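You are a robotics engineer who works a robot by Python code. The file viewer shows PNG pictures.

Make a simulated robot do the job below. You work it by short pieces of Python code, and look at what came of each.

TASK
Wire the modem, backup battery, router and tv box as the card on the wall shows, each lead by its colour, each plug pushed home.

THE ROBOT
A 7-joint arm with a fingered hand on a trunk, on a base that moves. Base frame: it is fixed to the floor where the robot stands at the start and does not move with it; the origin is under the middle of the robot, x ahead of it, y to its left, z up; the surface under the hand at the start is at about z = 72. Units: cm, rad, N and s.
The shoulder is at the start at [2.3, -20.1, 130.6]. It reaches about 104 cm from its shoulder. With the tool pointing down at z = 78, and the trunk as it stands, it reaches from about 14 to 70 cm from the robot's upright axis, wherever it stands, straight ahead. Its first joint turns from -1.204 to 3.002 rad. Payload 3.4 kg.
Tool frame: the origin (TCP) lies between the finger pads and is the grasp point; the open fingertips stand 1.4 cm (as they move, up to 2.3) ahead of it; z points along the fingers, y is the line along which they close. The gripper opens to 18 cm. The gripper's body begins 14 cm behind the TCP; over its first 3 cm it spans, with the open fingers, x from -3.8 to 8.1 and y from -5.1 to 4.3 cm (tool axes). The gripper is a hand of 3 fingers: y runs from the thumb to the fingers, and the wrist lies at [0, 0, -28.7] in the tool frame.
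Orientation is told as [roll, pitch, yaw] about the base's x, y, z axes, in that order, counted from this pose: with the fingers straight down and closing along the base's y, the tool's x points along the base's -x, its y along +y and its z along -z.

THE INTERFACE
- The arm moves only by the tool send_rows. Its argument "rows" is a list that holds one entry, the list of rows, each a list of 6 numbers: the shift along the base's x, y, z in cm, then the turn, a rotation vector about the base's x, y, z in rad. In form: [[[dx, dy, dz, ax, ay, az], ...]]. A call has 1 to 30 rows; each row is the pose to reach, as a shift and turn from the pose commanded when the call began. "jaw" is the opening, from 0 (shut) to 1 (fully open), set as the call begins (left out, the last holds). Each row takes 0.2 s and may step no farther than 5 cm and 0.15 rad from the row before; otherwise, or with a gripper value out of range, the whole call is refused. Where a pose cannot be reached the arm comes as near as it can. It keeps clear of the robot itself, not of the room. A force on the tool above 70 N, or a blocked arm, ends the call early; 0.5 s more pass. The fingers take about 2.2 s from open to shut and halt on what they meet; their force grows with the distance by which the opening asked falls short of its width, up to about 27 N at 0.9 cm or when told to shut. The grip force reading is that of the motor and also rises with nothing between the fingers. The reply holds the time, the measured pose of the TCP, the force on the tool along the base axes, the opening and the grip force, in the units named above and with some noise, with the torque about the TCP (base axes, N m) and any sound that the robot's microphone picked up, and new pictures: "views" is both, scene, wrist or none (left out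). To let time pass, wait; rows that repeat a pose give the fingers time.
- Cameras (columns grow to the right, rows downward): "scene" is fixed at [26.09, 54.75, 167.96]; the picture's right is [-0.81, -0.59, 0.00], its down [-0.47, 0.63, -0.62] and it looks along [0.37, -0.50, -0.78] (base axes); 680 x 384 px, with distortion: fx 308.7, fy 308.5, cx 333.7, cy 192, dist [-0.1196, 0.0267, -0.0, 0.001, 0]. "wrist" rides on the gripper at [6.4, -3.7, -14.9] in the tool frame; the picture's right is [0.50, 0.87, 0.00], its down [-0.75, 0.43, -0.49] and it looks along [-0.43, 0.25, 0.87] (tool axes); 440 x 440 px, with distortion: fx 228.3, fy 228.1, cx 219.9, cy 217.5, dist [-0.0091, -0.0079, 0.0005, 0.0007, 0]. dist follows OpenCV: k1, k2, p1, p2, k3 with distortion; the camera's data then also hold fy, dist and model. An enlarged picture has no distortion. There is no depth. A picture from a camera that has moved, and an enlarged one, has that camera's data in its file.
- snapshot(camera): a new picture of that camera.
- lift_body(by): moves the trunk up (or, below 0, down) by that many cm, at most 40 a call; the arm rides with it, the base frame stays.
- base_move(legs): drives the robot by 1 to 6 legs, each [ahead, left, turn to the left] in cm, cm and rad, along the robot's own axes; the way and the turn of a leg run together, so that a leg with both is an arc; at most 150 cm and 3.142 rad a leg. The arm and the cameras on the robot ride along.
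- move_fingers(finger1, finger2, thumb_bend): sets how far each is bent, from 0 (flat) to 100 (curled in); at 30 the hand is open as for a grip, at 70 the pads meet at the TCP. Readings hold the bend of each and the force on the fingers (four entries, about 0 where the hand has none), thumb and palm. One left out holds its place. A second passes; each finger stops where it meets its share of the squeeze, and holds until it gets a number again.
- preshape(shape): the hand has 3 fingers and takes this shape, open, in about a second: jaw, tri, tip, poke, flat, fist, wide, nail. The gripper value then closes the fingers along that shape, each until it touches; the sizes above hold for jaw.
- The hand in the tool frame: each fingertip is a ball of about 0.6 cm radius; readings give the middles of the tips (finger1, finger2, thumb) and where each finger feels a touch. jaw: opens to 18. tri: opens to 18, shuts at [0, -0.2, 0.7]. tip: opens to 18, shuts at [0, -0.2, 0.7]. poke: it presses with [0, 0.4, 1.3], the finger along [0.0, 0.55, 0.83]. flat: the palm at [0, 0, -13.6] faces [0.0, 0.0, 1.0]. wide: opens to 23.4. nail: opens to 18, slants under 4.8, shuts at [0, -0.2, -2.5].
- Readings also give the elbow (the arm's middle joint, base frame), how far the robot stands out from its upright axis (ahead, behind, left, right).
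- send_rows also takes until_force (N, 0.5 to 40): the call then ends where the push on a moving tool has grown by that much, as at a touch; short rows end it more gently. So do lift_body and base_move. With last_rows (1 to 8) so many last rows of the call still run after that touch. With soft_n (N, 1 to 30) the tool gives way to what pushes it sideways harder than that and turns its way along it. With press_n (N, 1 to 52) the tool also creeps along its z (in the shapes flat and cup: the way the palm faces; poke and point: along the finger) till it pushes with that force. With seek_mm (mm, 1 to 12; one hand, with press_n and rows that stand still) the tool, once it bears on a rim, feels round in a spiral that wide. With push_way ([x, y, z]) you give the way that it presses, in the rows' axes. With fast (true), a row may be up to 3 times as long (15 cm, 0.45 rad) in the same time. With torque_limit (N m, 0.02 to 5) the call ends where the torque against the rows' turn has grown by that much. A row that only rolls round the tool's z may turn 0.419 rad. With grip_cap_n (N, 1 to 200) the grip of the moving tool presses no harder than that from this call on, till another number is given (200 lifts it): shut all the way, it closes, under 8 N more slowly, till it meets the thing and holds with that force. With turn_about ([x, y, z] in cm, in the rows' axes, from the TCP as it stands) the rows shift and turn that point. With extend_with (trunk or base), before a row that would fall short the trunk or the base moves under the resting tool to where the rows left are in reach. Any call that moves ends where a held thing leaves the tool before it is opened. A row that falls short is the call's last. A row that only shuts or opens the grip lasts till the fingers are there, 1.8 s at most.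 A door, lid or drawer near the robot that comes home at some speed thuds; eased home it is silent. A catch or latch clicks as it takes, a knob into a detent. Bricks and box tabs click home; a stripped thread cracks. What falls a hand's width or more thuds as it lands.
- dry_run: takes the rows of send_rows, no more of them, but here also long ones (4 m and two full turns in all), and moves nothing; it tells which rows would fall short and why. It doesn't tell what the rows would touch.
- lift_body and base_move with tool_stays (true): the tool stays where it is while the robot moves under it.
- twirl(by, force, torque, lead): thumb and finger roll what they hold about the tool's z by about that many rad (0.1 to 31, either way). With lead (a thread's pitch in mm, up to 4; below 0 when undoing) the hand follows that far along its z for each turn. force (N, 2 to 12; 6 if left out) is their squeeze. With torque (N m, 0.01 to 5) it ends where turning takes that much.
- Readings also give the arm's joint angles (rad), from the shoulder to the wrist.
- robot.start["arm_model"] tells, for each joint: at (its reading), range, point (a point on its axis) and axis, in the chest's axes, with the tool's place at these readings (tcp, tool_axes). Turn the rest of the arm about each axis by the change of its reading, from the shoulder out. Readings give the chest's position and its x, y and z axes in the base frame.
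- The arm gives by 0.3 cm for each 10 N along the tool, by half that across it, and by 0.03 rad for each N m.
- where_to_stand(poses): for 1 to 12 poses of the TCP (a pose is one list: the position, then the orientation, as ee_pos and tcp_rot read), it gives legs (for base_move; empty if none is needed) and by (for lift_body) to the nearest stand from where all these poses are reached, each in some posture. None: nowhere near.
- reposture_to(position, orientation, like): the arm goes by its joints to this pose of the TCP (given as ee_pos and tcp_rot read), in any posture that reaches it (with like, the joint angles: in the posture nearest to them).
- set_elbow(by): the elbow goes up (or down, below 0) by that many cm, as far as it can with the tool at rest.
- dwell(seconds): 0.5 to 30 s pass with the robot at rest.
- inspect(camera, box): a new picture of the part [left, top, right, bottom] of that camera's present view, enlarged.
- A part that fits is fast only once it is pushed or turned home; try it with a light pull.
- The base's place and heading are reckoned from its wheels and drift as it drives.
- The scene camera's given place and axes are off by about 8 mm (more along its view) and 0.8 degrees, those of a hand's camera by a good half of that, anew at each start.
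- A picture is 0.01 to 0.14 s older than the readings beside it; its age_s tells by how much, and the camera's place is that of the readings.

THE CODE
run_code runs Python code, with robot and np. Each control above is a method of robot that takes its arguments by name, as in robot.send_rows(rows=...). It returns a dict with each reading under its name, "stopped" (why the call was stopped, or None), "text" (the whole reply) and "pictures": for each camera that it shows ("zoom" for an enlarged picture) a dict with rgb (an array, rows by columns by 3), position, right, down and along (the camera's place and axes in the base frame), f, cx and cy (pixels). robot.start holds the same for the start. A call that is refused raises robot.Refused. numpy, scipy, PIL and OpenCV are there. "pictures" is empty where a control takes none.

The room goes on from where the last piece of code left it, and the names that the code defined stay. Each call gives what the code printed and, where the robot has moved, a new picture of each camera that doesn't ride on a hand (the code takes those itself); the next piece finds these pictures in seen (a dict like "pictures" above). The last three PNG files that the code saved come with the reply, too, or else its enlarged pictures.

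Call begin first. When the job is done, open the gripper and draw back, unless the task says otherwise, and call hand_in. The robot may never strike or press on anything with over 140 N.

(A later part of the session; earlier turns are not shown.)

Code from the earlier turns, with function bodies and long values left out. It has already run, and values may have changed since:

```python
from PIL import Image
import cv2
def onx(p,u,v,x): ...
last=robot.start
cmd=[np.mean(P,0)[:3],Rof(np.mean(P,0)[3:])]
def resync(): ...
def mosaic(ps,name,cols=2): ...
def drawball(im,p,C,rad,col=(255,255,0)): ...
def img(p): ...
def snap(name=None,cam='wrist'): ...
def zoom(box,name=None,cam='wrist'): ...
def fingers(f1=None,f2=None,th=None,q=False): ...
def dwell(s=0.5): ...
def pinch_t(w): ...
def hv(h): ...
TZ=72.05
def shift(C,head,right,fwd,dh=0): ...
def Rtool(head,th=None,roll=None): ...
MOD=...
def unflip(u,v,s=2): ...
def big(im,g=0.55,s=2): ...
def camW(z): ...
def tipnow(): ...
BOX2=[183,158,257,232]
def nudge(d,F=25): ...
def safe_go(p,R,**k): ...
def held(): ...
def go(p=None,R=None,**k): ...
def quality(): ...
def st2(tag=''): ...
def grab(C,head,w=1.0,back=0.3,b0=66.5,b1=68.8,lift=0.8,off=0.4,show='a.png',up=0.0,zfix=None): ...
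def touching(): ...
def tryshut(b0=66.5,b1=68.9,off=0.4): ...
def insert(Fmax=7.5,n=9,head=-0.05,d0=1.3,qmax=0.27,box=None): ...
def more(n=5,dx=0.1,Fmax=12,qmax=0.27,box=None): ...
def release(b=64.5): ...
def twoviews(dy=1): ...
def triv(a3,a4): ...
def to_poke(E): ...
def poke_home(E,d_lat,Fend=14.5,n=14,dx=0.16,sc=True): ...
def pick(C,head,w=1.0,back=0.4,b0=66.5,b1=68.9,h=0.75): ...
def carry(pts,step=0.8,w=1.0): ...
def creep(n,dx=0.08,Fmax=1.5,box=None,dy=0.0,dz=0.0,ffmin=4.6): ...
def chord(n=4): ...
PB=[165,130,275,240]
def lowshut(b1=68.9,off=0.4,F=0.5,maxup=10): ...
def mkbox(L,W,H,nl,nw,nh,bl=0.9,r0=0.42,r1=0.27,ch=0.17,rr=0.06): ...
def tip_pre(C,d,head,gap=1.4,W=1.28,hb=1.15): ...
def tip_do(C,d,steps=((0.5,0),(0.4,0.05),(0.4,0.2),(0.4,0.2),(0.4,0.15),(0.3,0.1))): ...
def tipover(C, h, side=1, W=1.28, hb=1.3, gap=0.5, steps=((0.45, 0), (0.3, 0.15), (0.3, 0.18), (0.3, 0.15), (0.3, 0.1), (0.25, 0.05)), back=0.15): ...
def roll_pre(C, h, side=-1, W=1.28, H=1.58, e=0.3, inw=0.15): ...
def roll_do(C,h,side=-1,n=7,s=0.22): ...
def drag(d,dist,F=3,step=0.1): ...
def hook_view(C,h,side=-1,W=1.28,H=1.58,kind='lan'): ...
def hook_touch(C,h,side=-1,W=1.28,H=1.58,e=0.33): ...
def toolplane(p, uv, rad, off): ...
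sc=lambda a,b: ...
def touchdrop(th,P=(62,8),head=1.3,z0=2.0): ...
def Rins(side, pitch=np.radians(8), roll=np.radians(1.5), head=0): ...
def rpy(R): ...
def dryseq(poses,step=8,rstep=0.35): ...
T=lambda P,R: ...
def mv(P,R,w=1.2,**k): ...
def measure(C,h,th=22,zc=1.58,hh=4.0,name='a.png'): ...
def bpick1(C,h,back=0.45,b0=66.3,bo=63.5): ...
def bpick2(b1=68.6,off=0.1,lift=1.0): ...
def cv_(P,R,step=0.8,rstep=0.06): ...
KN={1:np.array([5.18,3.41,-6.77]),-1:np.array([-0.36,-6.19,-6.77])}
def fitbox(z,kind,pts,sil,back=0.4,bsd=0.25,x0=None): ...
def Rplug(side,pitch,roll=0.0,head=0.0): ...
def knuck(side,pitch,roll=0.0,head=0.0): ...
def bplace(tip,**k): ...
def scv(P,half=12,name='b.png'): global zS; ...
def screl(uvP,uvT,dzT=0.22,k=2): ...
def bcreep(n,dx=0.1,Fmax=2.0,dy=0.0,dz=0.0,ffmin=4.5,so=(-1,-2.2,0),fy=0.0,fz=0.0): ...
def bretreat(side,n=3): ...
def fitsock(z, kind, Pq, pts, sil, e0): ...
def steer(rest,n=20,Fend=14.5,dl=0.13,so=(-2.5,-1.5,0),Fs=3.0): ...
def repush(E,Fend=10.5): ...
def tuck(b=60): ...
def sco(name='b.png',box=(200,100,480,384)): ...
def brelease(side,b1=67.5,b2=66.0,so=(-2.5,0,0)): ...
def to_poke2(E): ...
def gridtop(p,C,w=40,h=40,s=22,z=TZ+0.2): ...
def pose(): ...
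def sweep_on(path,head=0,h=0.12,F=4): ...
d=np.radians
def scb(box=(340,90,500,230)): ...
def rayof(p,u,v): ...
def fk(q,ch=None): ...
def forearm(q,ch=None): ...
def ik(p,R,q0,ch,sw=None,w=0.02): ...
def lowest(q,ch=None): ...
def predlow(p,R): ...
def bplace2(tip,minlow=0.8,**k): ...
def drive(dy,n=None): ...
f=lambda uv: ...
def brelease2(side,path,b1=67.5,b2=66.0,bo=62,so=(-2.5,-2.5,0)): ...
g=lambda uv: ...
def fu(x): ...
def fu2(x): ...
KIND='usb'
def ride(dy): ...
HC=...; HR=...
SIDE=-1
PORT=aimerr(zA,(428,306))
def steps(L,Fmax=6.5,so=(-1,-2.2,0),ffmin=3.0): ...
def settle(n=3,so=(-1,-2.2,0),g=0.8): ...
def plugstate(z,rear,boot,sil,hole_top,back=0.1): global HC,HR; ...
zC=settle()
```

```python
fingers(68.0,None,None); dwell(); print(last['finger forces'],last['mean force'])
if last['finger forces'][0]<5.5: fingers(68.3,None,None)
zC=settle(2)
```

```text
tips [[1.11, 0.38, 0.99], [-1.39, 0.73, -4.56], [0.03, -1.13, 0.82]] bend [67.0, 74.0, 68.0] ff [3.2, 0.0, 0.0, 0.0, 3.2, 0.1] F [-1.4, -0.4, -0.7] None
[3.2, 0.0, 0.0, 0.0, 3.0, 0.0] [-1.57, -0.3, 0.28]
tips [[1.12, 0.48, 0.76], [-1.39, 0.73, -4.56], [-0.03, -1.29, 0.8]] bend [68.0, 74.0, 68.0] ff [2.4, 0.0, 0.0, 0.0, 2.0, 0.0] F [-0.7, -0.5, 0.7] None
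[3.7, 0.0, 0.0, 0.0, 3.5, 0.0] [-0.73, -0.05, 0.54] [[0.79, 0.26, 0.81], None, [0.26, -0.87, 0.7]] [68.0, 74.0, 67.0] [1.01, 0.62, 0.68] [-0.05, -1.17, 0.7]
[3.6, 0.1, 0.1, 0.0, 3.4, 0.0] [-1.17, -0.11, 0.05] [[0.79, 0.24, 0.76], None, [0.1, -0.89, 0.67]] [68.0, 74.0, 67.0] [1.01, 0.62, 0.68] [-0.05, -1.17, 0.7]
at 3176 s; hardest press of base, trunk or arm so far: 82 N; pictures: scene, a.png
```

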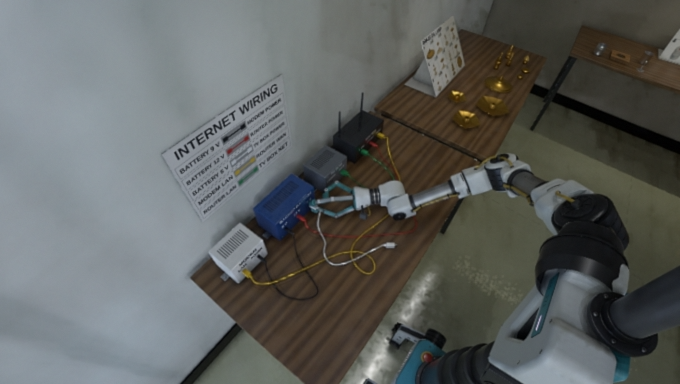

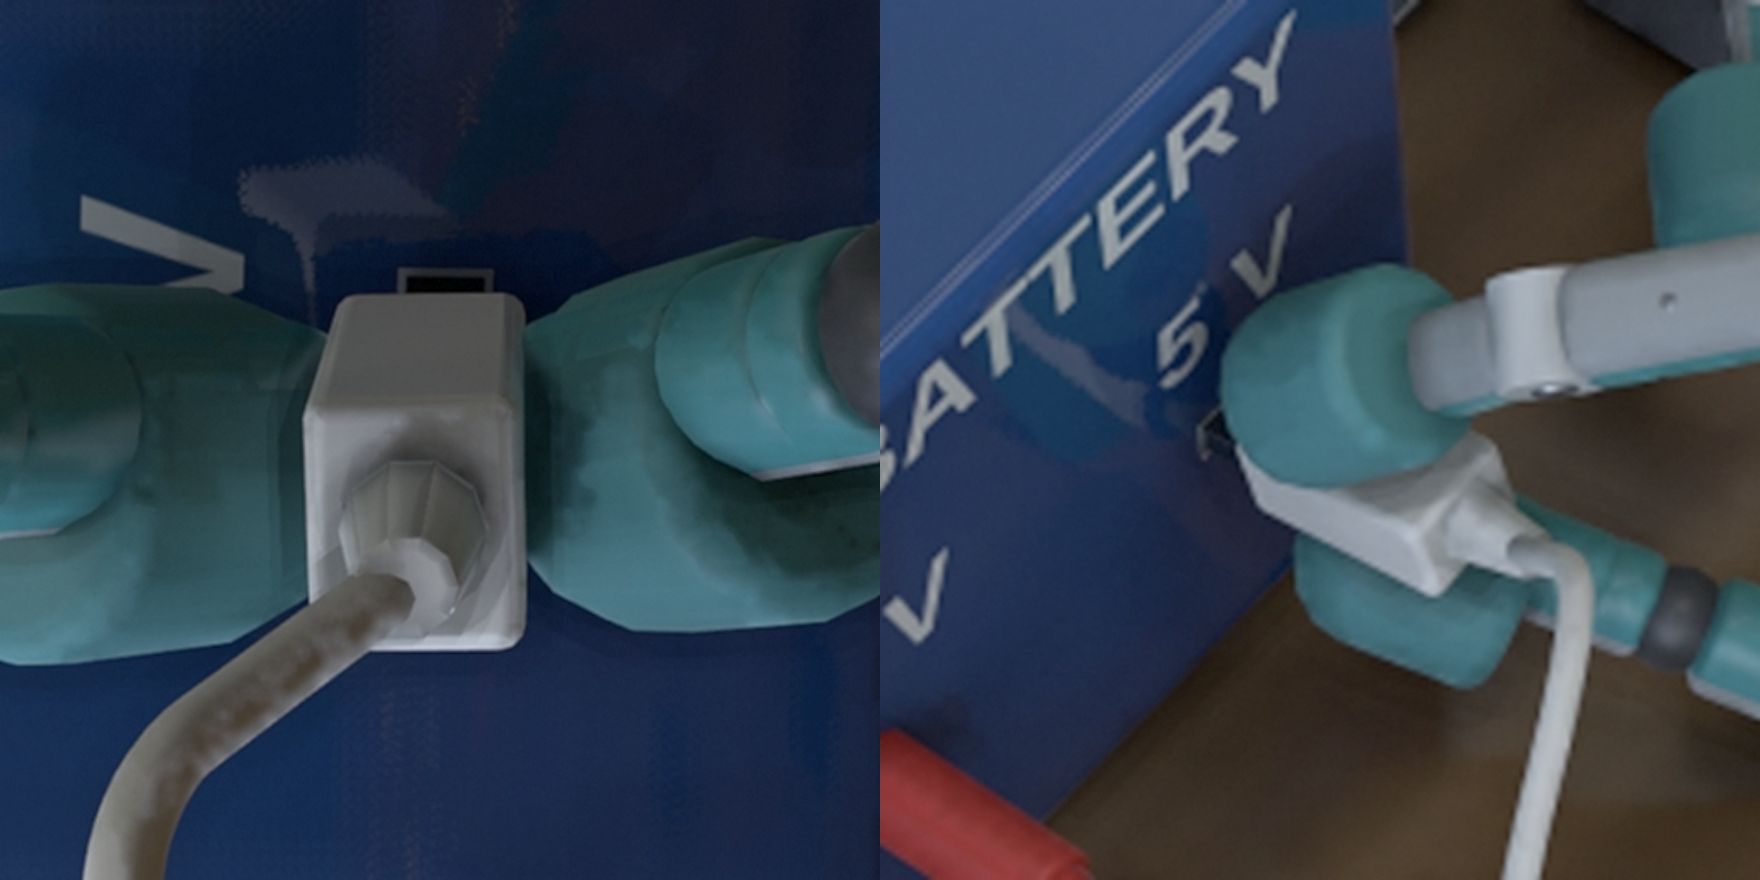

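```python
plugstate(zC,(415,526),(410,586),[(360,294),(495,293),(524,330),(525,450),(526,610),(480,650),(400,650),(305,420),(308,560),(322,345)],(446,276),back=-0.1)
R=cmd[1]; print('knuckle z',(cmd[0]+R@KN[-1])[2]-TZ,'pinch',cmd[0]+R@pinch_t(1.2))
```

```text
in hand: offset [-0.17 -0.   -0.15] roll,pitch,yaw [-0.021, -0.016, -0.041] res [-0.1, -0.6, 0.6, 0.9, -0.1, -0.4, 0.4, 0.0, 0.2, -0.1, -0.4, 0.0, 0.6, 0.5, 0.4, 0.4, -0.1] sd [0.118, 0.006, 0.034, 0.011, 0.008, 0.005]
axis yaw 0.8 pitch(down) 8.9 roll 3.7 front-hole [-0.83  0.04  0.17] hole [72.43  8.57 76.3 ]
knuckle z 0.13536349951129978 pinch [70.3   8.56 76.74]
at 3176 s; hardest press of base, trunk or arm so far: 82 N; pictures: none, as the robot has not moved
```

```python
go(cmd[0]+[-1.5,0,0.25],step=0.2,quiet=True); dwell(); print(last['finger forces'],last['mean force'])
ok=held() and cv_(np.array([65,7,78.8]),Rins(-1),step=0.5,rstep=0.03)
print(last['finger forces'],last['joint angles'],lowest(last['joint angles']))
if ok:
    dryseq([T(np.array([63,6,78.8]),Rtool(0)),T(np.array([62,5,73.2]),Rtool(0))])
    ok=cv_(np.array([63,6,78.8]),Rtool(0),rstep=0.05); print(last['finger forces'],last['elbow'],last['joint angles'],lowest(last['joint angles']))
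mosaic([big(zoom(BOX2)['rgb'],0.8),big(snap()['rgb'],0.9)],'a.png')
```

```text
[3.5, 0.1, 0.0, 0.0, 3.5, 0.0] [0.02, 0.24, -0.3]
[3.3, 0.0, 0.0, 0.1, 3.5, 0.0] [0.559, 1.018, -1.197, 1.761, 1.215, 0.328, 0.312] 4.8
6 rows: every row is in reach

[3.6, 0.1, 0.0, 0.1, 3.5, 0.1] [13.42, -16.73, 89.57] [0.309, 0.625, -0.763, 2.065, -0.08, -1.196, -0.079] 16.8
at 3189 s; hardest press of base, trunk or arm so far: 82 N; pictures: scene, a.png
```

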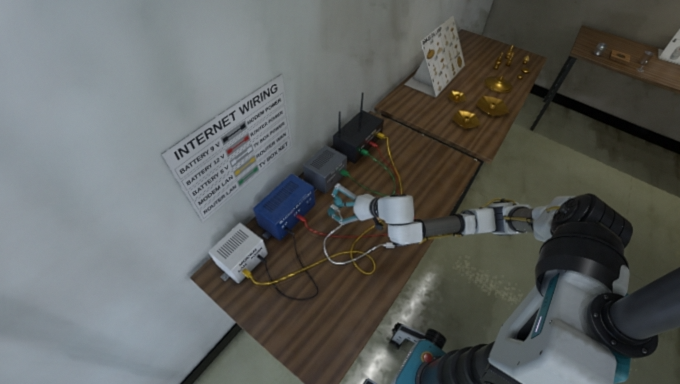

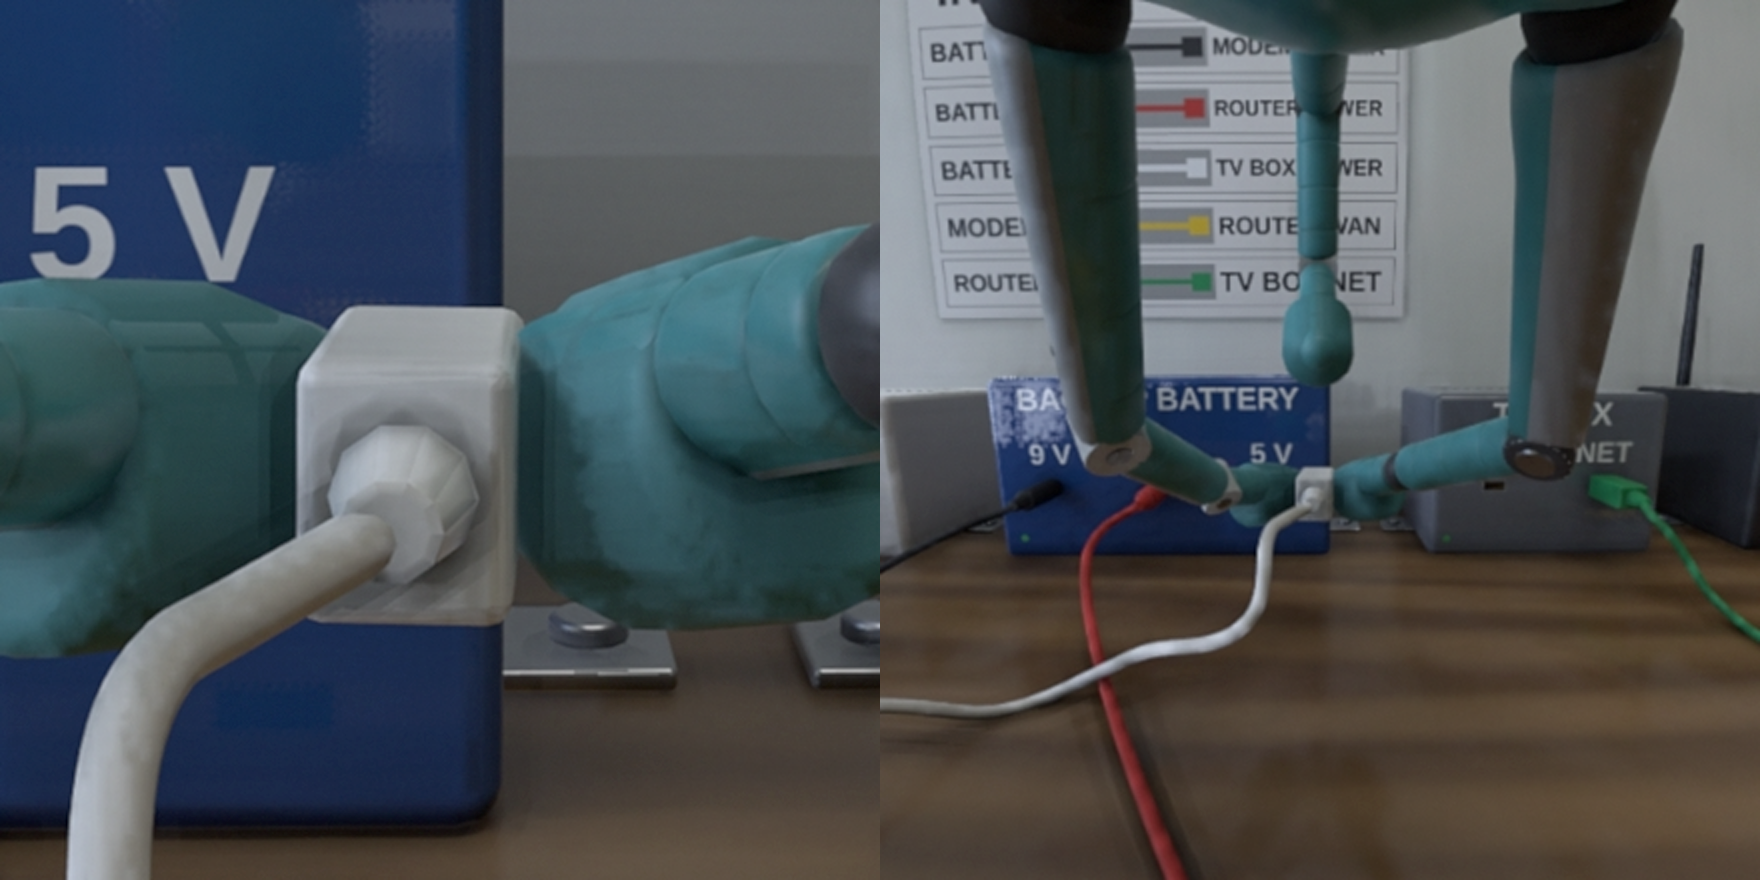

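```python
def setdown(x,y,h):
    cv_(np.array([x,y,75.5]),Rtool(h)); cv_(np.array([x,y,73.7]),Rtool(h),step=0.4); dwell()
    for i in range(16):
        go(cmd[0]-[0,0,0.08],quiet=True); dwell()
        if last['mean force'][2]>0.8: break
    st2('down'); go(cmd[0]+[0,0,0.2],quiet=True)
    fingers(66,None,66.1,q=True); go(cmd[0]+[0,0,0.3],quiet=True); fingers(63,None,63.1,q=True); dwell(); st2('open')
    go(cmd[0]+[0,0,3],step=0.5,quiet=True); dwell(); resync()
setdown(63,4.5,0.0)
fingers(60,None,60.1,q=True)
CW2=np.array([62.8,4.5,TZ]); hW2=0.0
z=measure(CW2,hW2); print(last['elbow'],last['joint angles'])
```

```text
down z 74.13 F [0.07, 0.0, 1.01] ff 3.7 3.7 tipz [73.27 73.26] q 0.06 tips [1.01, 0.62, 0.68] [-0.05, -1.17, 0.7]
open z 74.59 F [0.26, -0.06, -0.08] ff 0.0 0.1 tipz [73.28 73.24] q None tips [1.9, 1.11, 0.75] [0.03, -2.22, 0.73]
[23.13, -14.55, 93.8] [0.627, 0.56, -0.742, 1.901, 0.532, -1.634, -0.26]
at 3212 s; hardest press of base, trunk or arm so far: 82 N; pictures: scene, a.png
```

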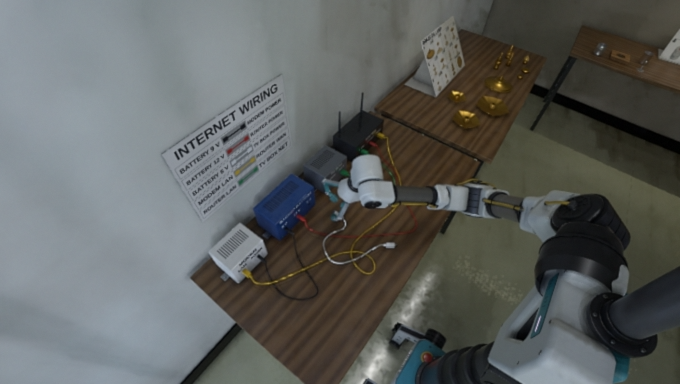

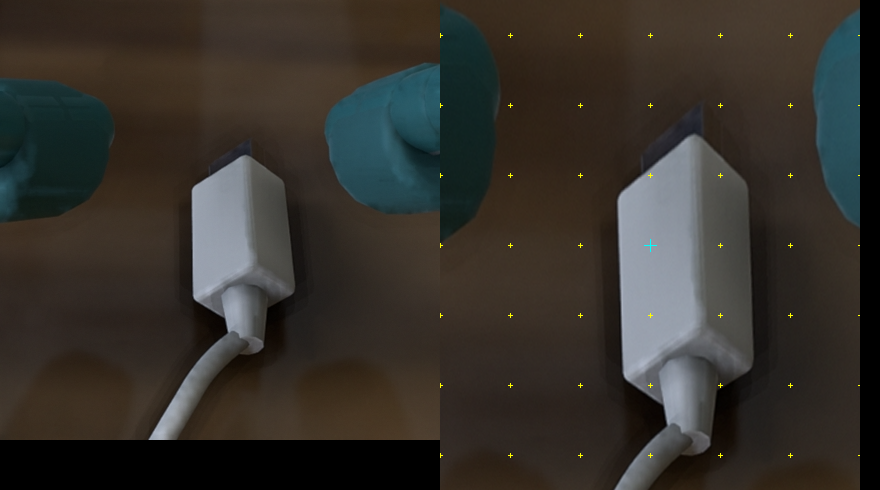

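```python
CF,hF=shift(CW2,hW2,1.04,-0.13,0.03); a,l=hv(hF)
fingers(69.3,None,69.4,q=True); dwell(); print(last['finger forces'],last['fingertips'])
R=Rtool(hF); mid=0.5*(np.array(last['fingertips'][0])+np.array(last['fingertips'][2]))
P=np.array([CF[0],CF[1],TZ])-0.2*a
safe_go(P+[0,0,4.6]-R@mid,R,step=1.0,quiet=True); dwell(); resync(); print(last['elbow'],lowest(last['joint angles']))
safe_go(P+[0,0,3.0]-R@mid,R,step=0.4,quiet=True); dwell(); ims=[big(zoom(PB)['rgb'],0.9,1)]
for i in range(10):
    go(cmd[0]-[0,0,0.12],quiet=True); dwell()
    if i in (2,5): ims.append(big(zoom(PB)['rgb'],0.9,1))
    if last['mean force'][2]>0.9: break
st2('pressed'); ims.append(big(zoom(PB)['rgb'],0.9,1)); zpress=cmd[0][2]
go(cmd[0]+[0,0,0.5],step=0.1,quiet=True); dwell(); ims.append(big(zoom(PB)['rgb'],0.9,1))
go(cmd[0]+[0,0,0.8],step=0.2,quiet=True); dwell(1.5); ims.append(big(zoom(PB)['rgb'],0.9,1))
mosaic(ims,'a.png',3)
```

```text
[0.1, 0.0, 0.0, 0.0, 0.0, 0.1] [[0.75, 0.49, 0.7], [-1.39, 0.73, -4.56], [0.0, -0.9, 0.73]]
[10.87, -18.4, 90.22] 14.3
pressed z 75.45 F [-0.41, -0.4, 2.39] ff 2.9 0.0 tipz [74.7  74.64] q None tips [0.75, 0.49, 0.7] [0.0, -0.9, 0.73]
at 3225 s; hardest press of base, trunk or arm so far: 82 N; pictures: scene, a.png
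```

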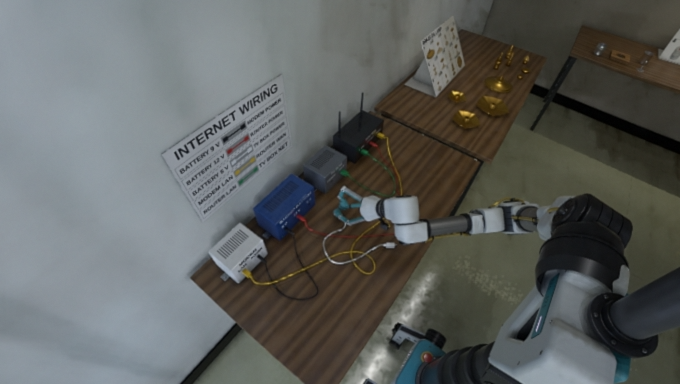

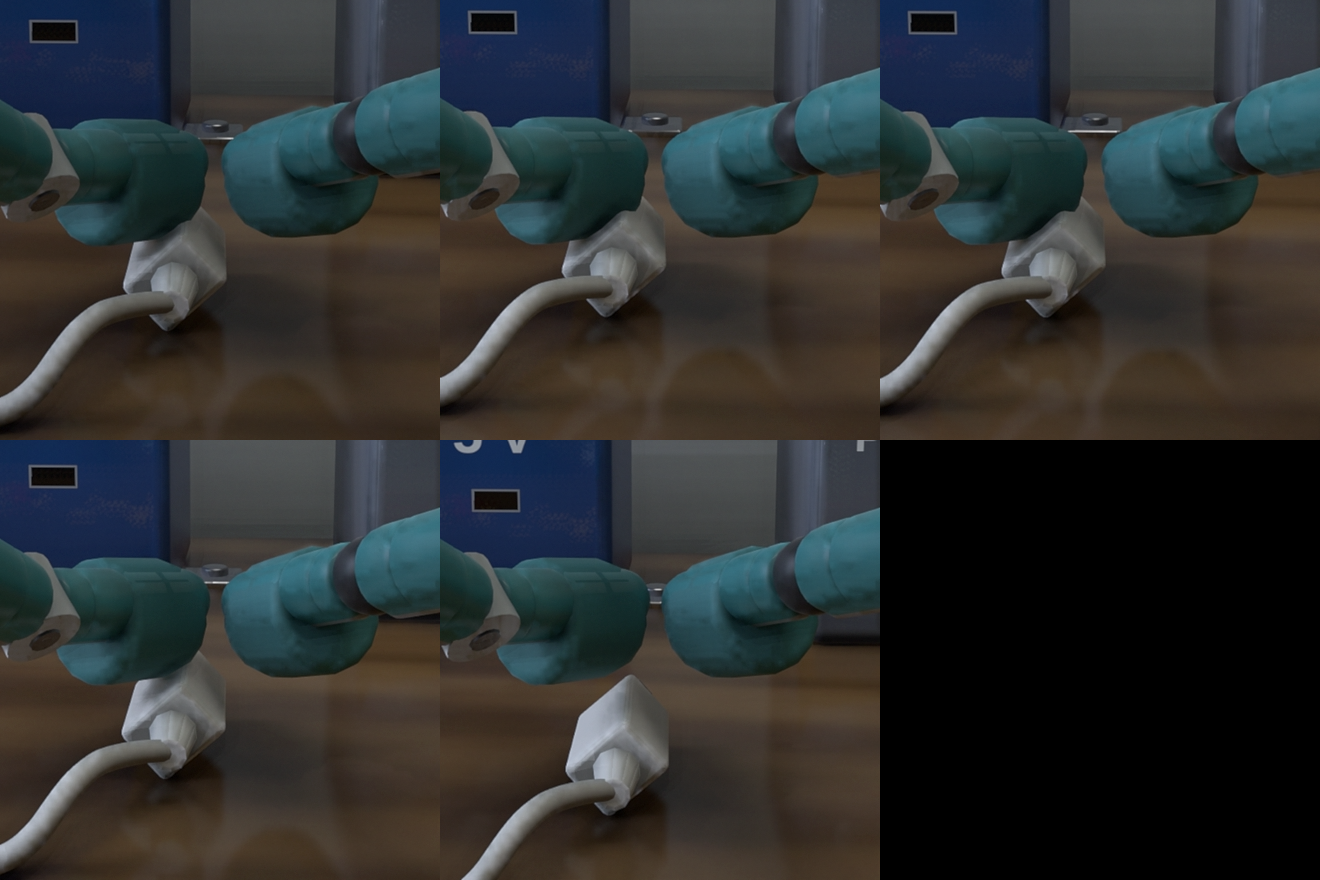

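```python
p=cmd[0]+1.2*l; go(p,quiet=True); p[2]=zpress+0.3; go(p,step=0.3,quiet=True); dwell(); ims=[]
for i in range(8):
    go(cmd[0]-[0,0,0.06],quiet=True); dwell()
    if last['mean force'][2]>0.6: break
st2('on edge'); ims.append(big(zoom(PB)['rgb'],0.9,1)); p0=cmd[0].copy()
for k,ang in enumerate(np.linspace(14,51,9)[1:]):
    dy=2.03*(np.sin(d(ang))-np.sin(d(14))); dz=2.03*(np.cos(d(ang))-np.cos(d(14)))
    go(p0-dy*l+[0,0,dz],quiet=True,nmin=2); dwell(); print(round(ang),last['mean force'],last['finger forces'][0],last['finger forces'][4])
    if k in (1,3,5,7): ims.append(big(zoom(PB)['rgb'],0.9,1))
    if last['mean force'][2]>3.5: break
mosaic(ims,'a.png',3)
```

```text
on edge z 75.31 F [0.05, -0.39, 0.76] ff 0.1 0.4 tipz [74.56 74.53] q None tips [0.75, 0.49, 0.7] [0.05, -0.78, 0.7]
19 [-0.25, -0.2, -0.19] 0.0 0.0
23 [0.17, 0.21, 0.05] 0.0 0.1
28 [0.05, -0.42, 0.15] 0.0 0.0
32 [0.02, -0.24, 0.08] 0.2 0.1
37 [0.54, -0.18, 1.31] 1.0 0.7
42 [0.1, -0.06, 2.05] 1.9 0.9
46 [0.41, -0.56, 2.3] 2.2 1.4
51 [0.03, -1.09, 3.69] 2.5 1.5
at 3246 s; hardest press of base, trunk or arm so far: 82 N; pictures: scene, a.png
```

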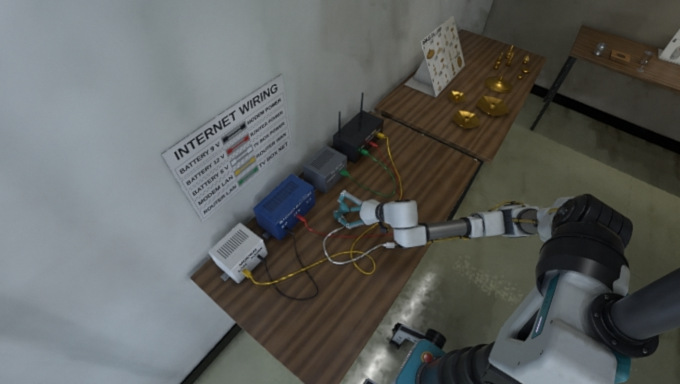

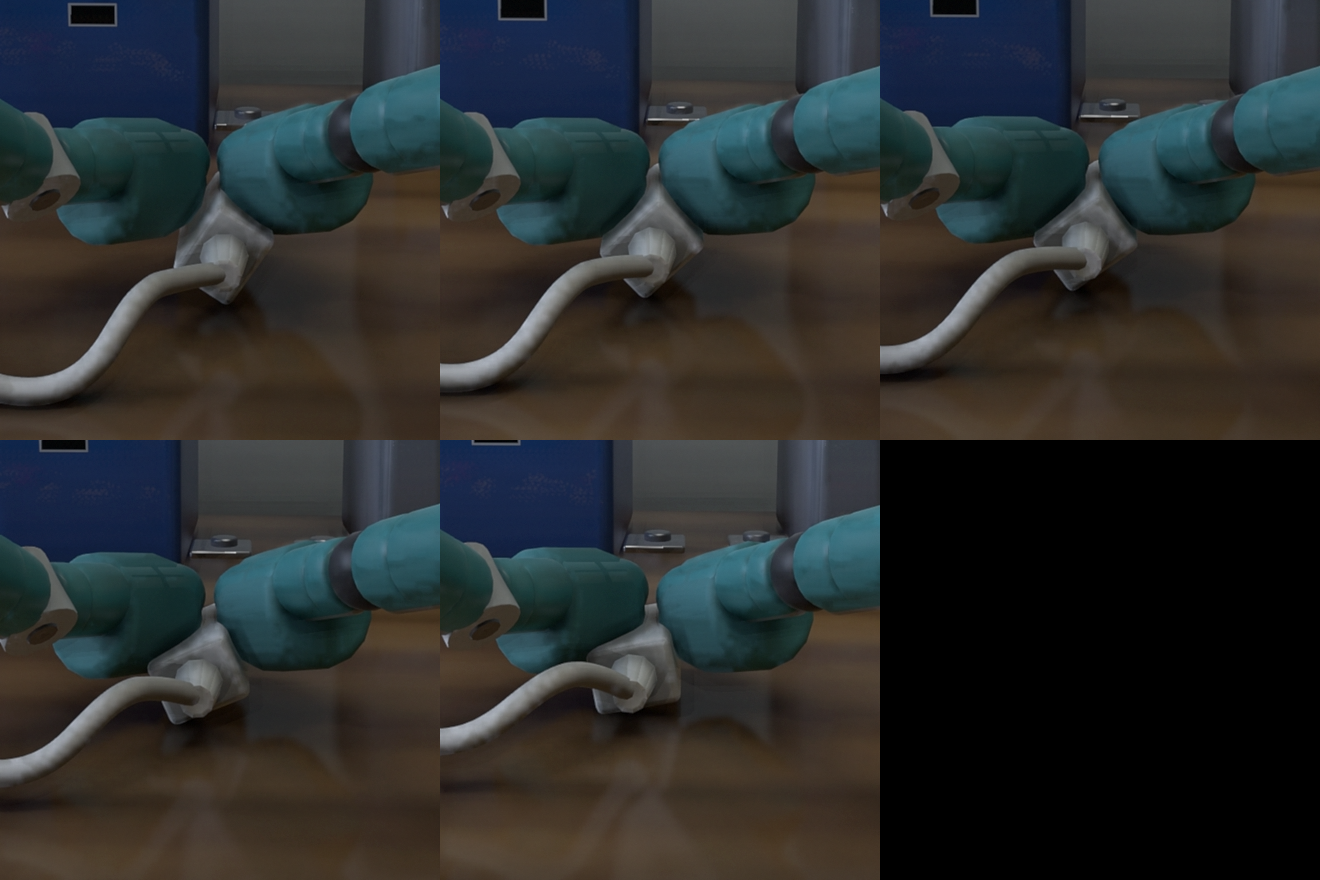

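```python
ims=[]
for s_ in ([0.15,0.04],[0.15,0.0],[0.15,0.0]):
    go(cmd[0]-s_[0]*l+[0,0,s_[1]],quiet=True,nmin=2); dwell(); print(last['mean force'],last['finger forces'][0],last['finger forces'][4]); ims.append(big(zoom(PB)['rgb'],0.9,1))
pflat=cmd[0].copy()
for s_ in (0.25,0.25,0.3):
    go(cmd[0]+[0,0,s_],quiet=True,nmin=3); dwell(1); print(last['mean force'],last['finger forces'][0],last['finger forces'][4]); ims.append(big(zoom(PB)['rgb'],0.9,1))
mosaic(ims,'a.png',3)
```

```text
STOP stopped in row 2: the held thing left the tool; the commanded pose is now the measured one
[-0.35, -0.32, 4.57] 3.7 0.1
[0.34, -0.68, 2.71] 3.3 0.1
[-0.65, 0.03, 2.11] 3.4 0.1
[0.19, -0.17, 0.24] 0.3 0.0
[-0.41, 0.25, 0.2] 0.0 0.0
[0.15, -0.13, -0.03] 0.1 0.0
at 3258 s; hardest press of base, trunk or arm so far: 82 N; pictures: scene, a.png
```

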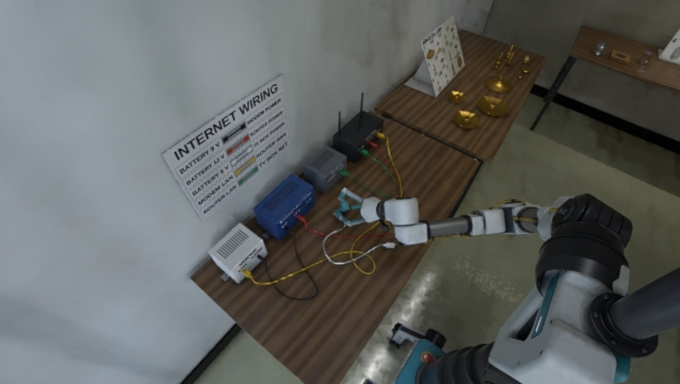

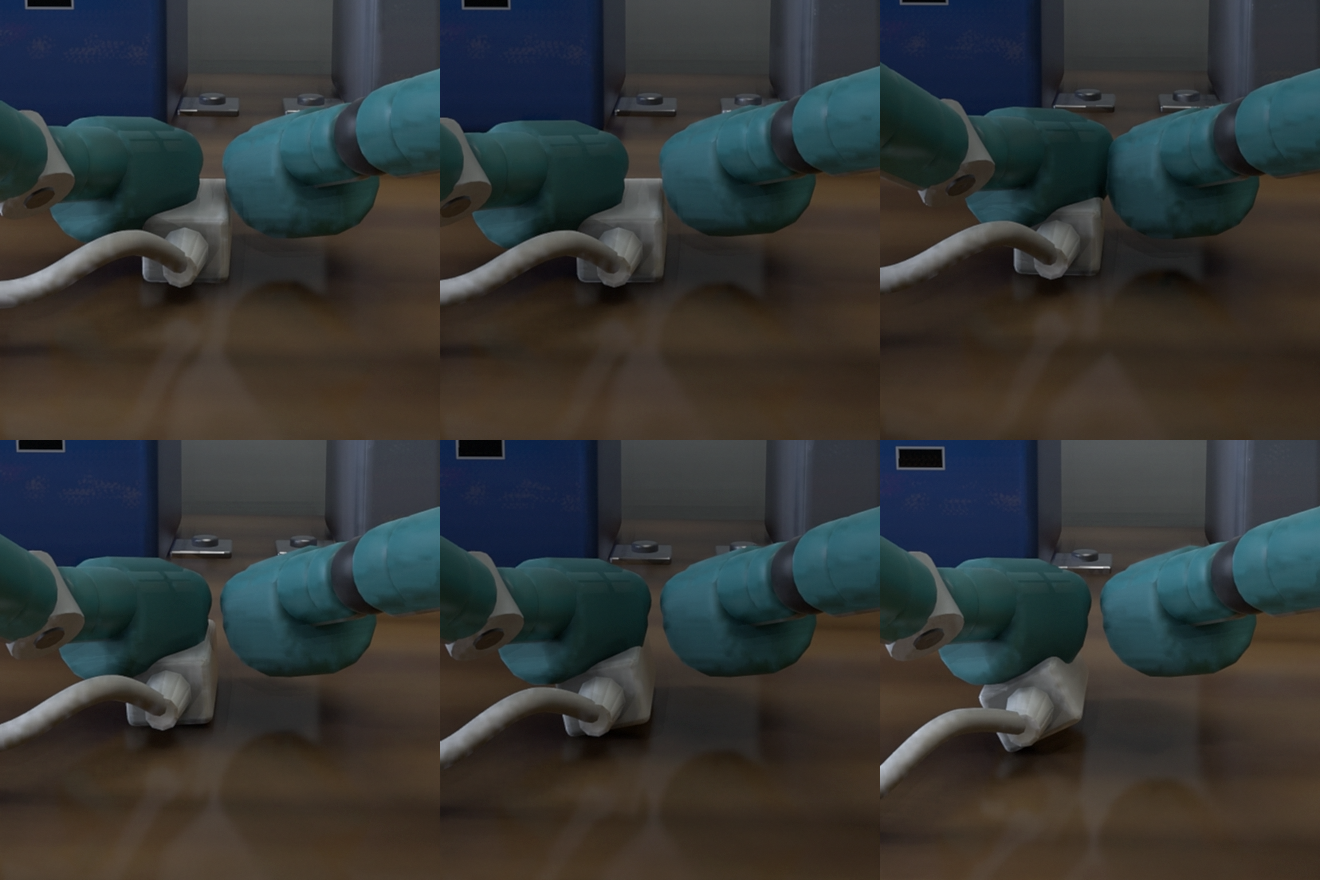

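```python
go(cmd[0]+[0,0,1.1],step=0.3,quiet=True); fingers(66.2,None,66.3,q=True); dwell(1.5); resync(); dwell()
zD=zoom(PB); q=camW(zD); im=img(zD)
tp=[cmd[0]+cmd[1]@np.array(last['fingertips'][k]) for k in (0,2)]
for t in tp: drawball(im,q,t,0.6)
print(tp,last['finger forces']); Image.fromarray(big(im,0.8)).save('a.png')
```

```text
[array([62.36,  4.35, 75.41]), array([62.41,  1.72, 75.46])] [0.0, 0.0, 0.0, 0.0, 0.1, 0.0]
at 3262 s; hardest press of base, trunk or arm so far: 82 N; pictures: scene, a.png
```

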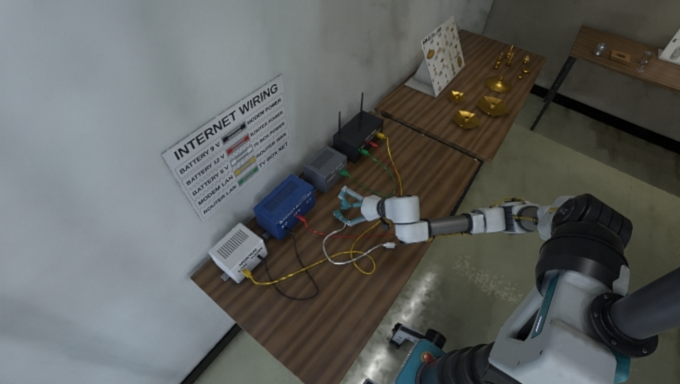

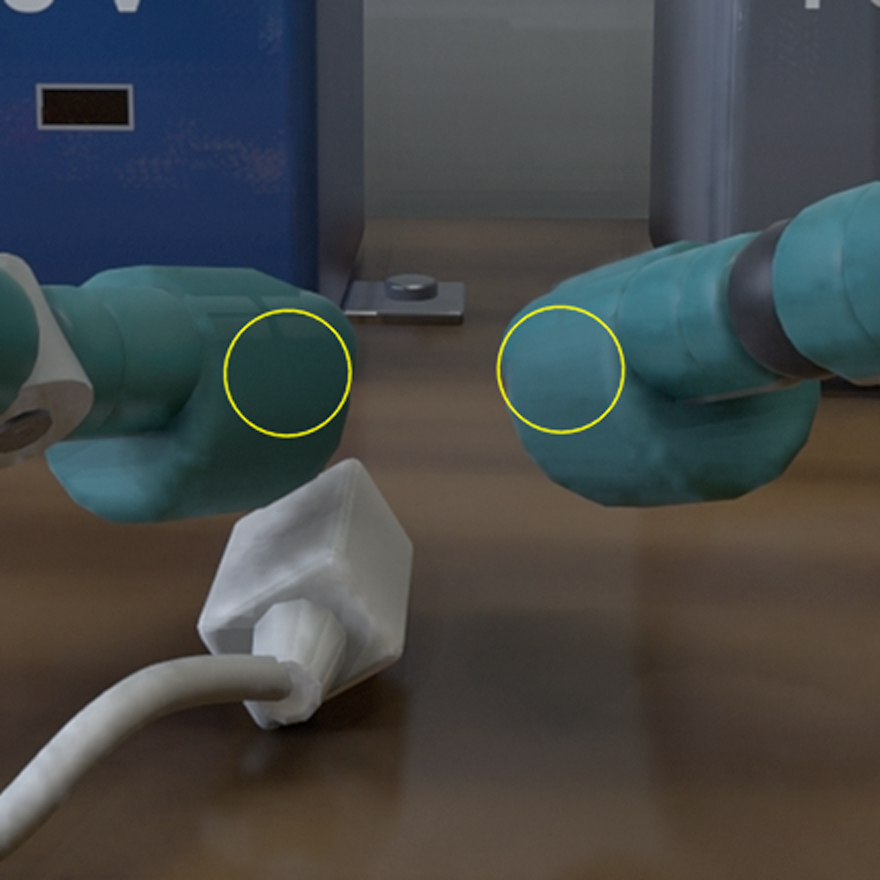

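```python
go(cmd[0]+2.1*l,step=0.5,quiet=True); go(cmd[0]-[0,0,0.35],quiet=True); dwell(); ims=[]
for i in range(12):
    go(cmd[0]-[0,0,0.07],quiet=True); dwell()
    if last['mean force'][2]>0.7 or max(last['finger forces'])>0.5: break
st2('on edge'); print(last.get('touch')); ims.append(big(zoom(PB)['rgb'],0.9,1)); p0=cmd[0].copy()
for k,ang in enumerate(np.linspace(19,51,9)[1:]):
    dy=2.03*(np.sin(d(ang))-np.sin(d(19))); dz=2.03*(np.cos(d(ang))-np.cos(d(19)))
    go(p0-dy*l+[0,0,dz],quiet=True,nmin=2); dwell(); print(round(ang),last['mean force'],last['finger forces'][0],last['finger forces'][4])
    if k in (1,3,5,7): ims.append(big(zoom(PB)['rgb'],0.9,1))
    if last['mean force'][2]>3.0: break
ims.append(big(zoom(PB)['rgb'],0.9,1)); mosaic(ims,'a.png',3); st2()
```

```text
on edge z 75.87 F [0.14, -0.16, 0.8] ff 0.0 0.1 tipz [74.81 74.86] q None tips [1.27, 0.77, 0.8] [-0.05, -1.5, 0.74]
None
23 [-0.42, -0.43, 0.04] 0.0 0.1
27 [0.23, -0.07, 0.03] 0.1 0.2
31 [-0.3, -0.19, 0.29] 0.0 0.1
35 [0.04, 0.13, 0.12] 0.0 0.2
39 [-0.25, 0.14, -0.08] 0.1 0.1
43 [0.12, -0.23, 0.06] 0.0 0.1
47 [0.33, -0.02, -0.17] 0.0 0.1
51 [0.22, -0.3, 0.51] 0.1 0.4
 z 75.11 F [0.22, -0.3, 0.51] ff 0.1 0.4 tipz [74.05 74.13] q None tips [1.27, 0.77, 0.8] [-0.03, -1.41, 0.72]
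at 3279 s; hardest press of base, trunk or arm so far: 82 N; pictures: scene, a.png
```

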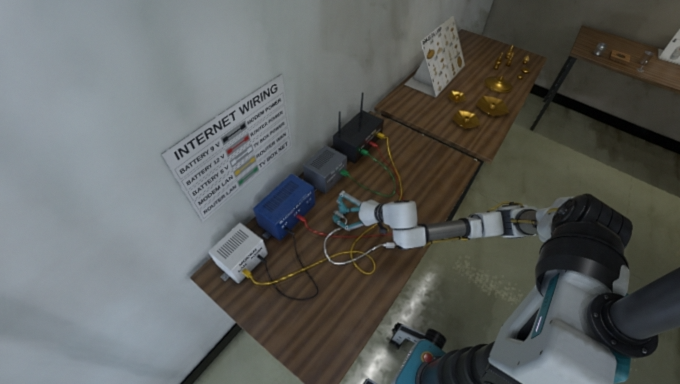

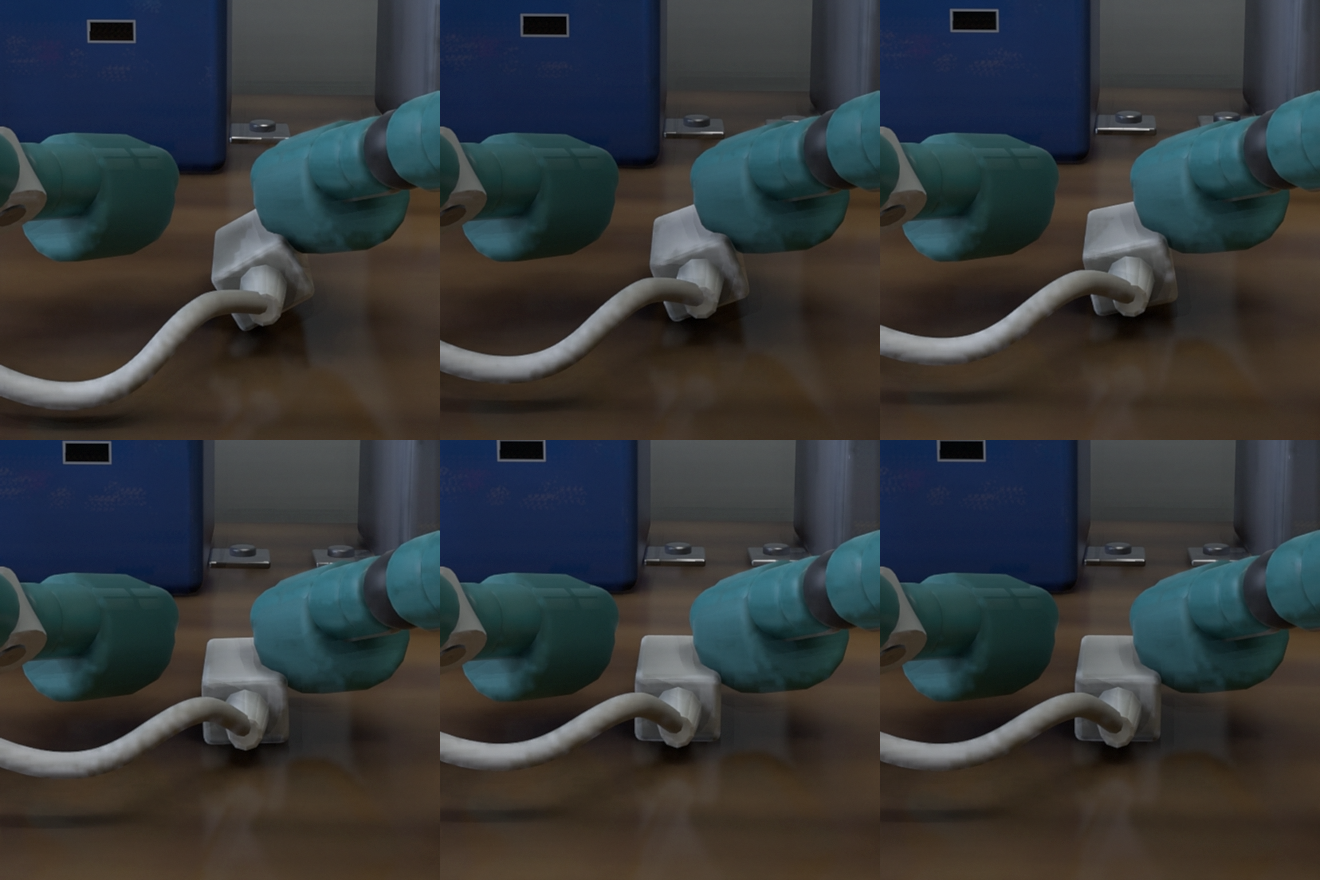

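```python
fingers(65.2,None,None,q=True); ims=[]
for s_ in ([0.15,0.04],[0.15,0.1],[0.13,0.14],[0.08,0.18],[0.03,0.2],[0.0,0.2]):
    go(cmd[0]-s_[0]*l-[0,0,s_[1]],quiet=True,nmin=2); dwell(); print(last['mean force'],last['finger forces'][0],last['finger forces'][4]); ims.append(big(zoom(PB)['rgb'],0.9,1))
    if last['mean force'][2]>2.5: break
mosaic(ims,'a.png',3); st2()
```

```text
[-0.02, 0.02, -0.36] 0.0 0.0
[0.27, 0.22, 0.15] 0.0 0.1
[0.16, 0.07, 0.17] 0.2 0.0
[-0.08, 0.3, 0.45] 0.1 0.1
[0.1, -0.37, 0.63] 1.1 0.8
[0.24, -0.01, -0.2] 0.0 0.2
 z 74.29 F [0.24, -0.01, -0.2] ff 0.0 0.2 tipz [73.06 73.15] q None tips [1.65, 0.87, 0.73] [0.0, -1.65, 0.8]
at 3289 s; hardest press of base, trunk or arm so far: 82 N; pictures: scene, a.png
```

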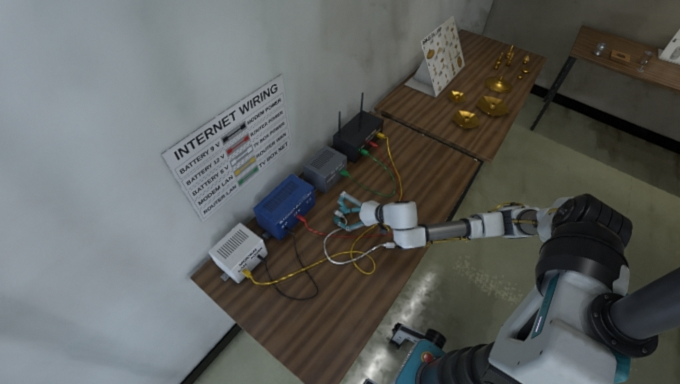

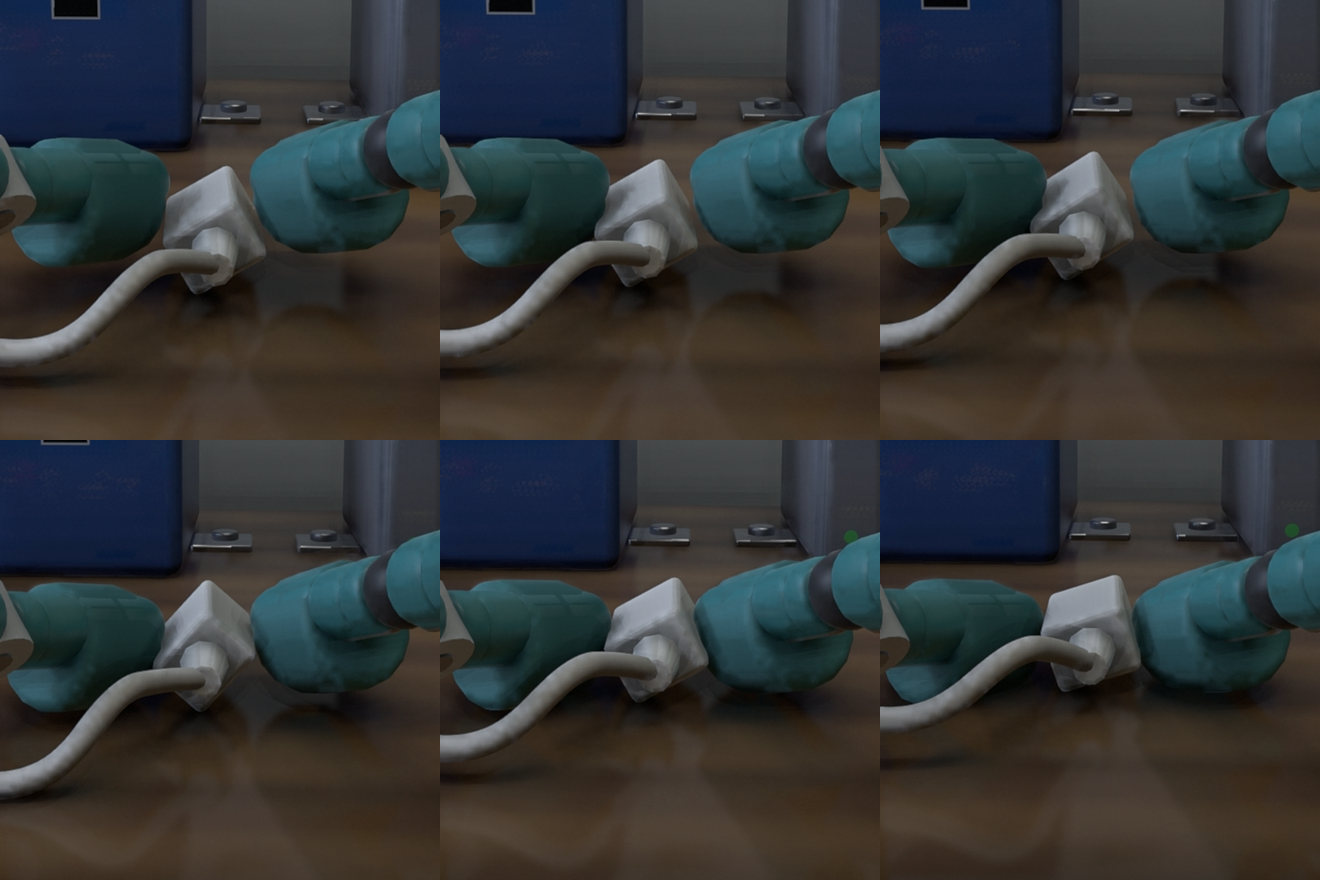

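```python
ims=[]
for i in range(4):
    go(cmd[0]-[0,0,0.08],quiet=True); dwell()
    if last['mean force'][2]>0.9: break
st2('low'); print(last.get('touch')); ims.append(big(zoom(PB)['rgb'],0.9,1))
fingers(65.7,None,None,q=True); dwell(); st2('a'); ims.append(big(zoom(PB)['rgb'],0.9,1))
fingers(66.2,None,None,q=True); dwell(); st2('b'); ims.append(big(zoom(PB)['rgb'],0.9,1)); print(last.get('touch'))
mosaic(ims+[cv2.resize(scv(cmd[0]+[0,-2.2,-1],7,None),(440,440))],'a.png',4)
```

```text
low z 73.84 F [-0.16, -0.04, 0.56] ff 0.2 0.1 tipz [72.7  72.69] q None tips [1.58, 0.93, 0.7] [0.0, -1.65, 0.8]
None
a z 73.84 F [0.03, -0.25, 0.45] ff 0.1 0.2 tipz [72.7  72.69] q None tips [1.58, 0.93, 0.7] [0.0, -1.65, 0.8]
b z 73.83 F [-0.34, 0.15, -0.03] ff 1.2 1.0 tipz [72.68 72.79] q -0.07 tips [1.44, 0.79, 0.78] [0.08, -1.35, 0.73]
[[1.17, 0.43, 0.53], None, [0.31, -1.05, 0.76]]
at 3296 s; hardest press of base, trunk or arm so far: 82 N; pictures: scene, a.png
```

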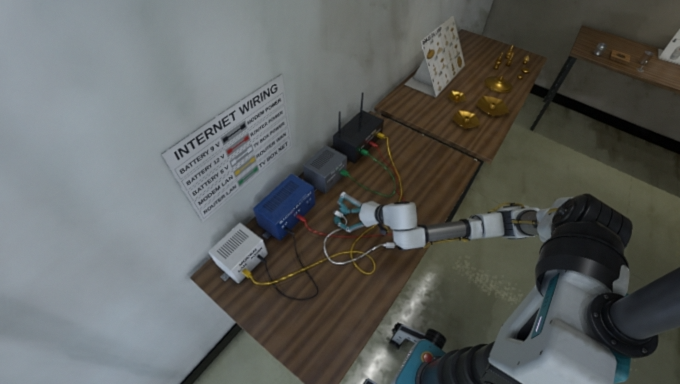

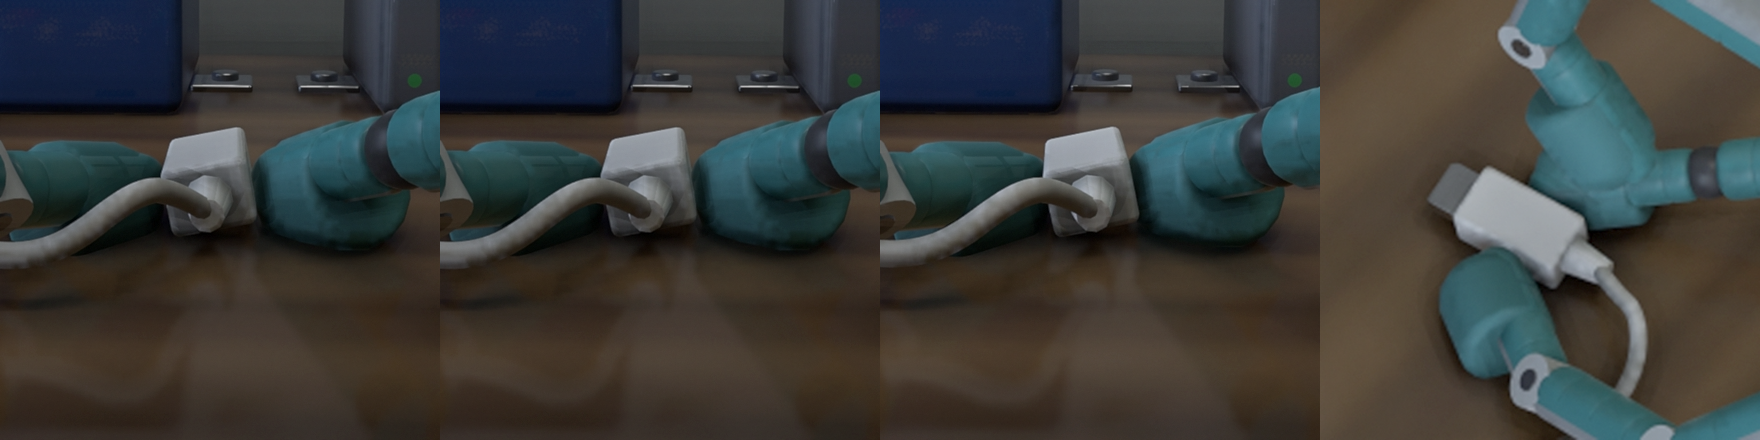

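```python
ims=[]
fingers(67.35,None,67.45,q=True); dwell(); st2('shut'); chord(2); ims.append(big(zoom(PB)['rgb'],0.9,1))
if held():
    go(cmd[0]+[0,0,1.0],step=0.25,quiet=True); dwell(); chord(2); ims.append(big(zoom(PB)['rgb'],0.9,1))
mosaic(ims+[cv2.resize(scv(cmd[0]+[0,-2.2,-1],7,None),(440,440))],'a.png',3)
```

```text
shut z 73.86 F [0.11, -0.12, -0.23] ff 5.7 4.9 tipz [72.69 72.97] q 0.09 tips [1.46, 0.7, 0.73] [0.0, -1.18, 0.69]
chord 1.66 skew -0.27 touch z 0.85 0.78 ff 6.0 5.0
chord 1.63 skew -0.26 touch z 0.69 0.80 ff 4.9 4.8
at 3302 s; hardest press of base, trunk or arm so far: 82 N; pictures: scene, a.png
```

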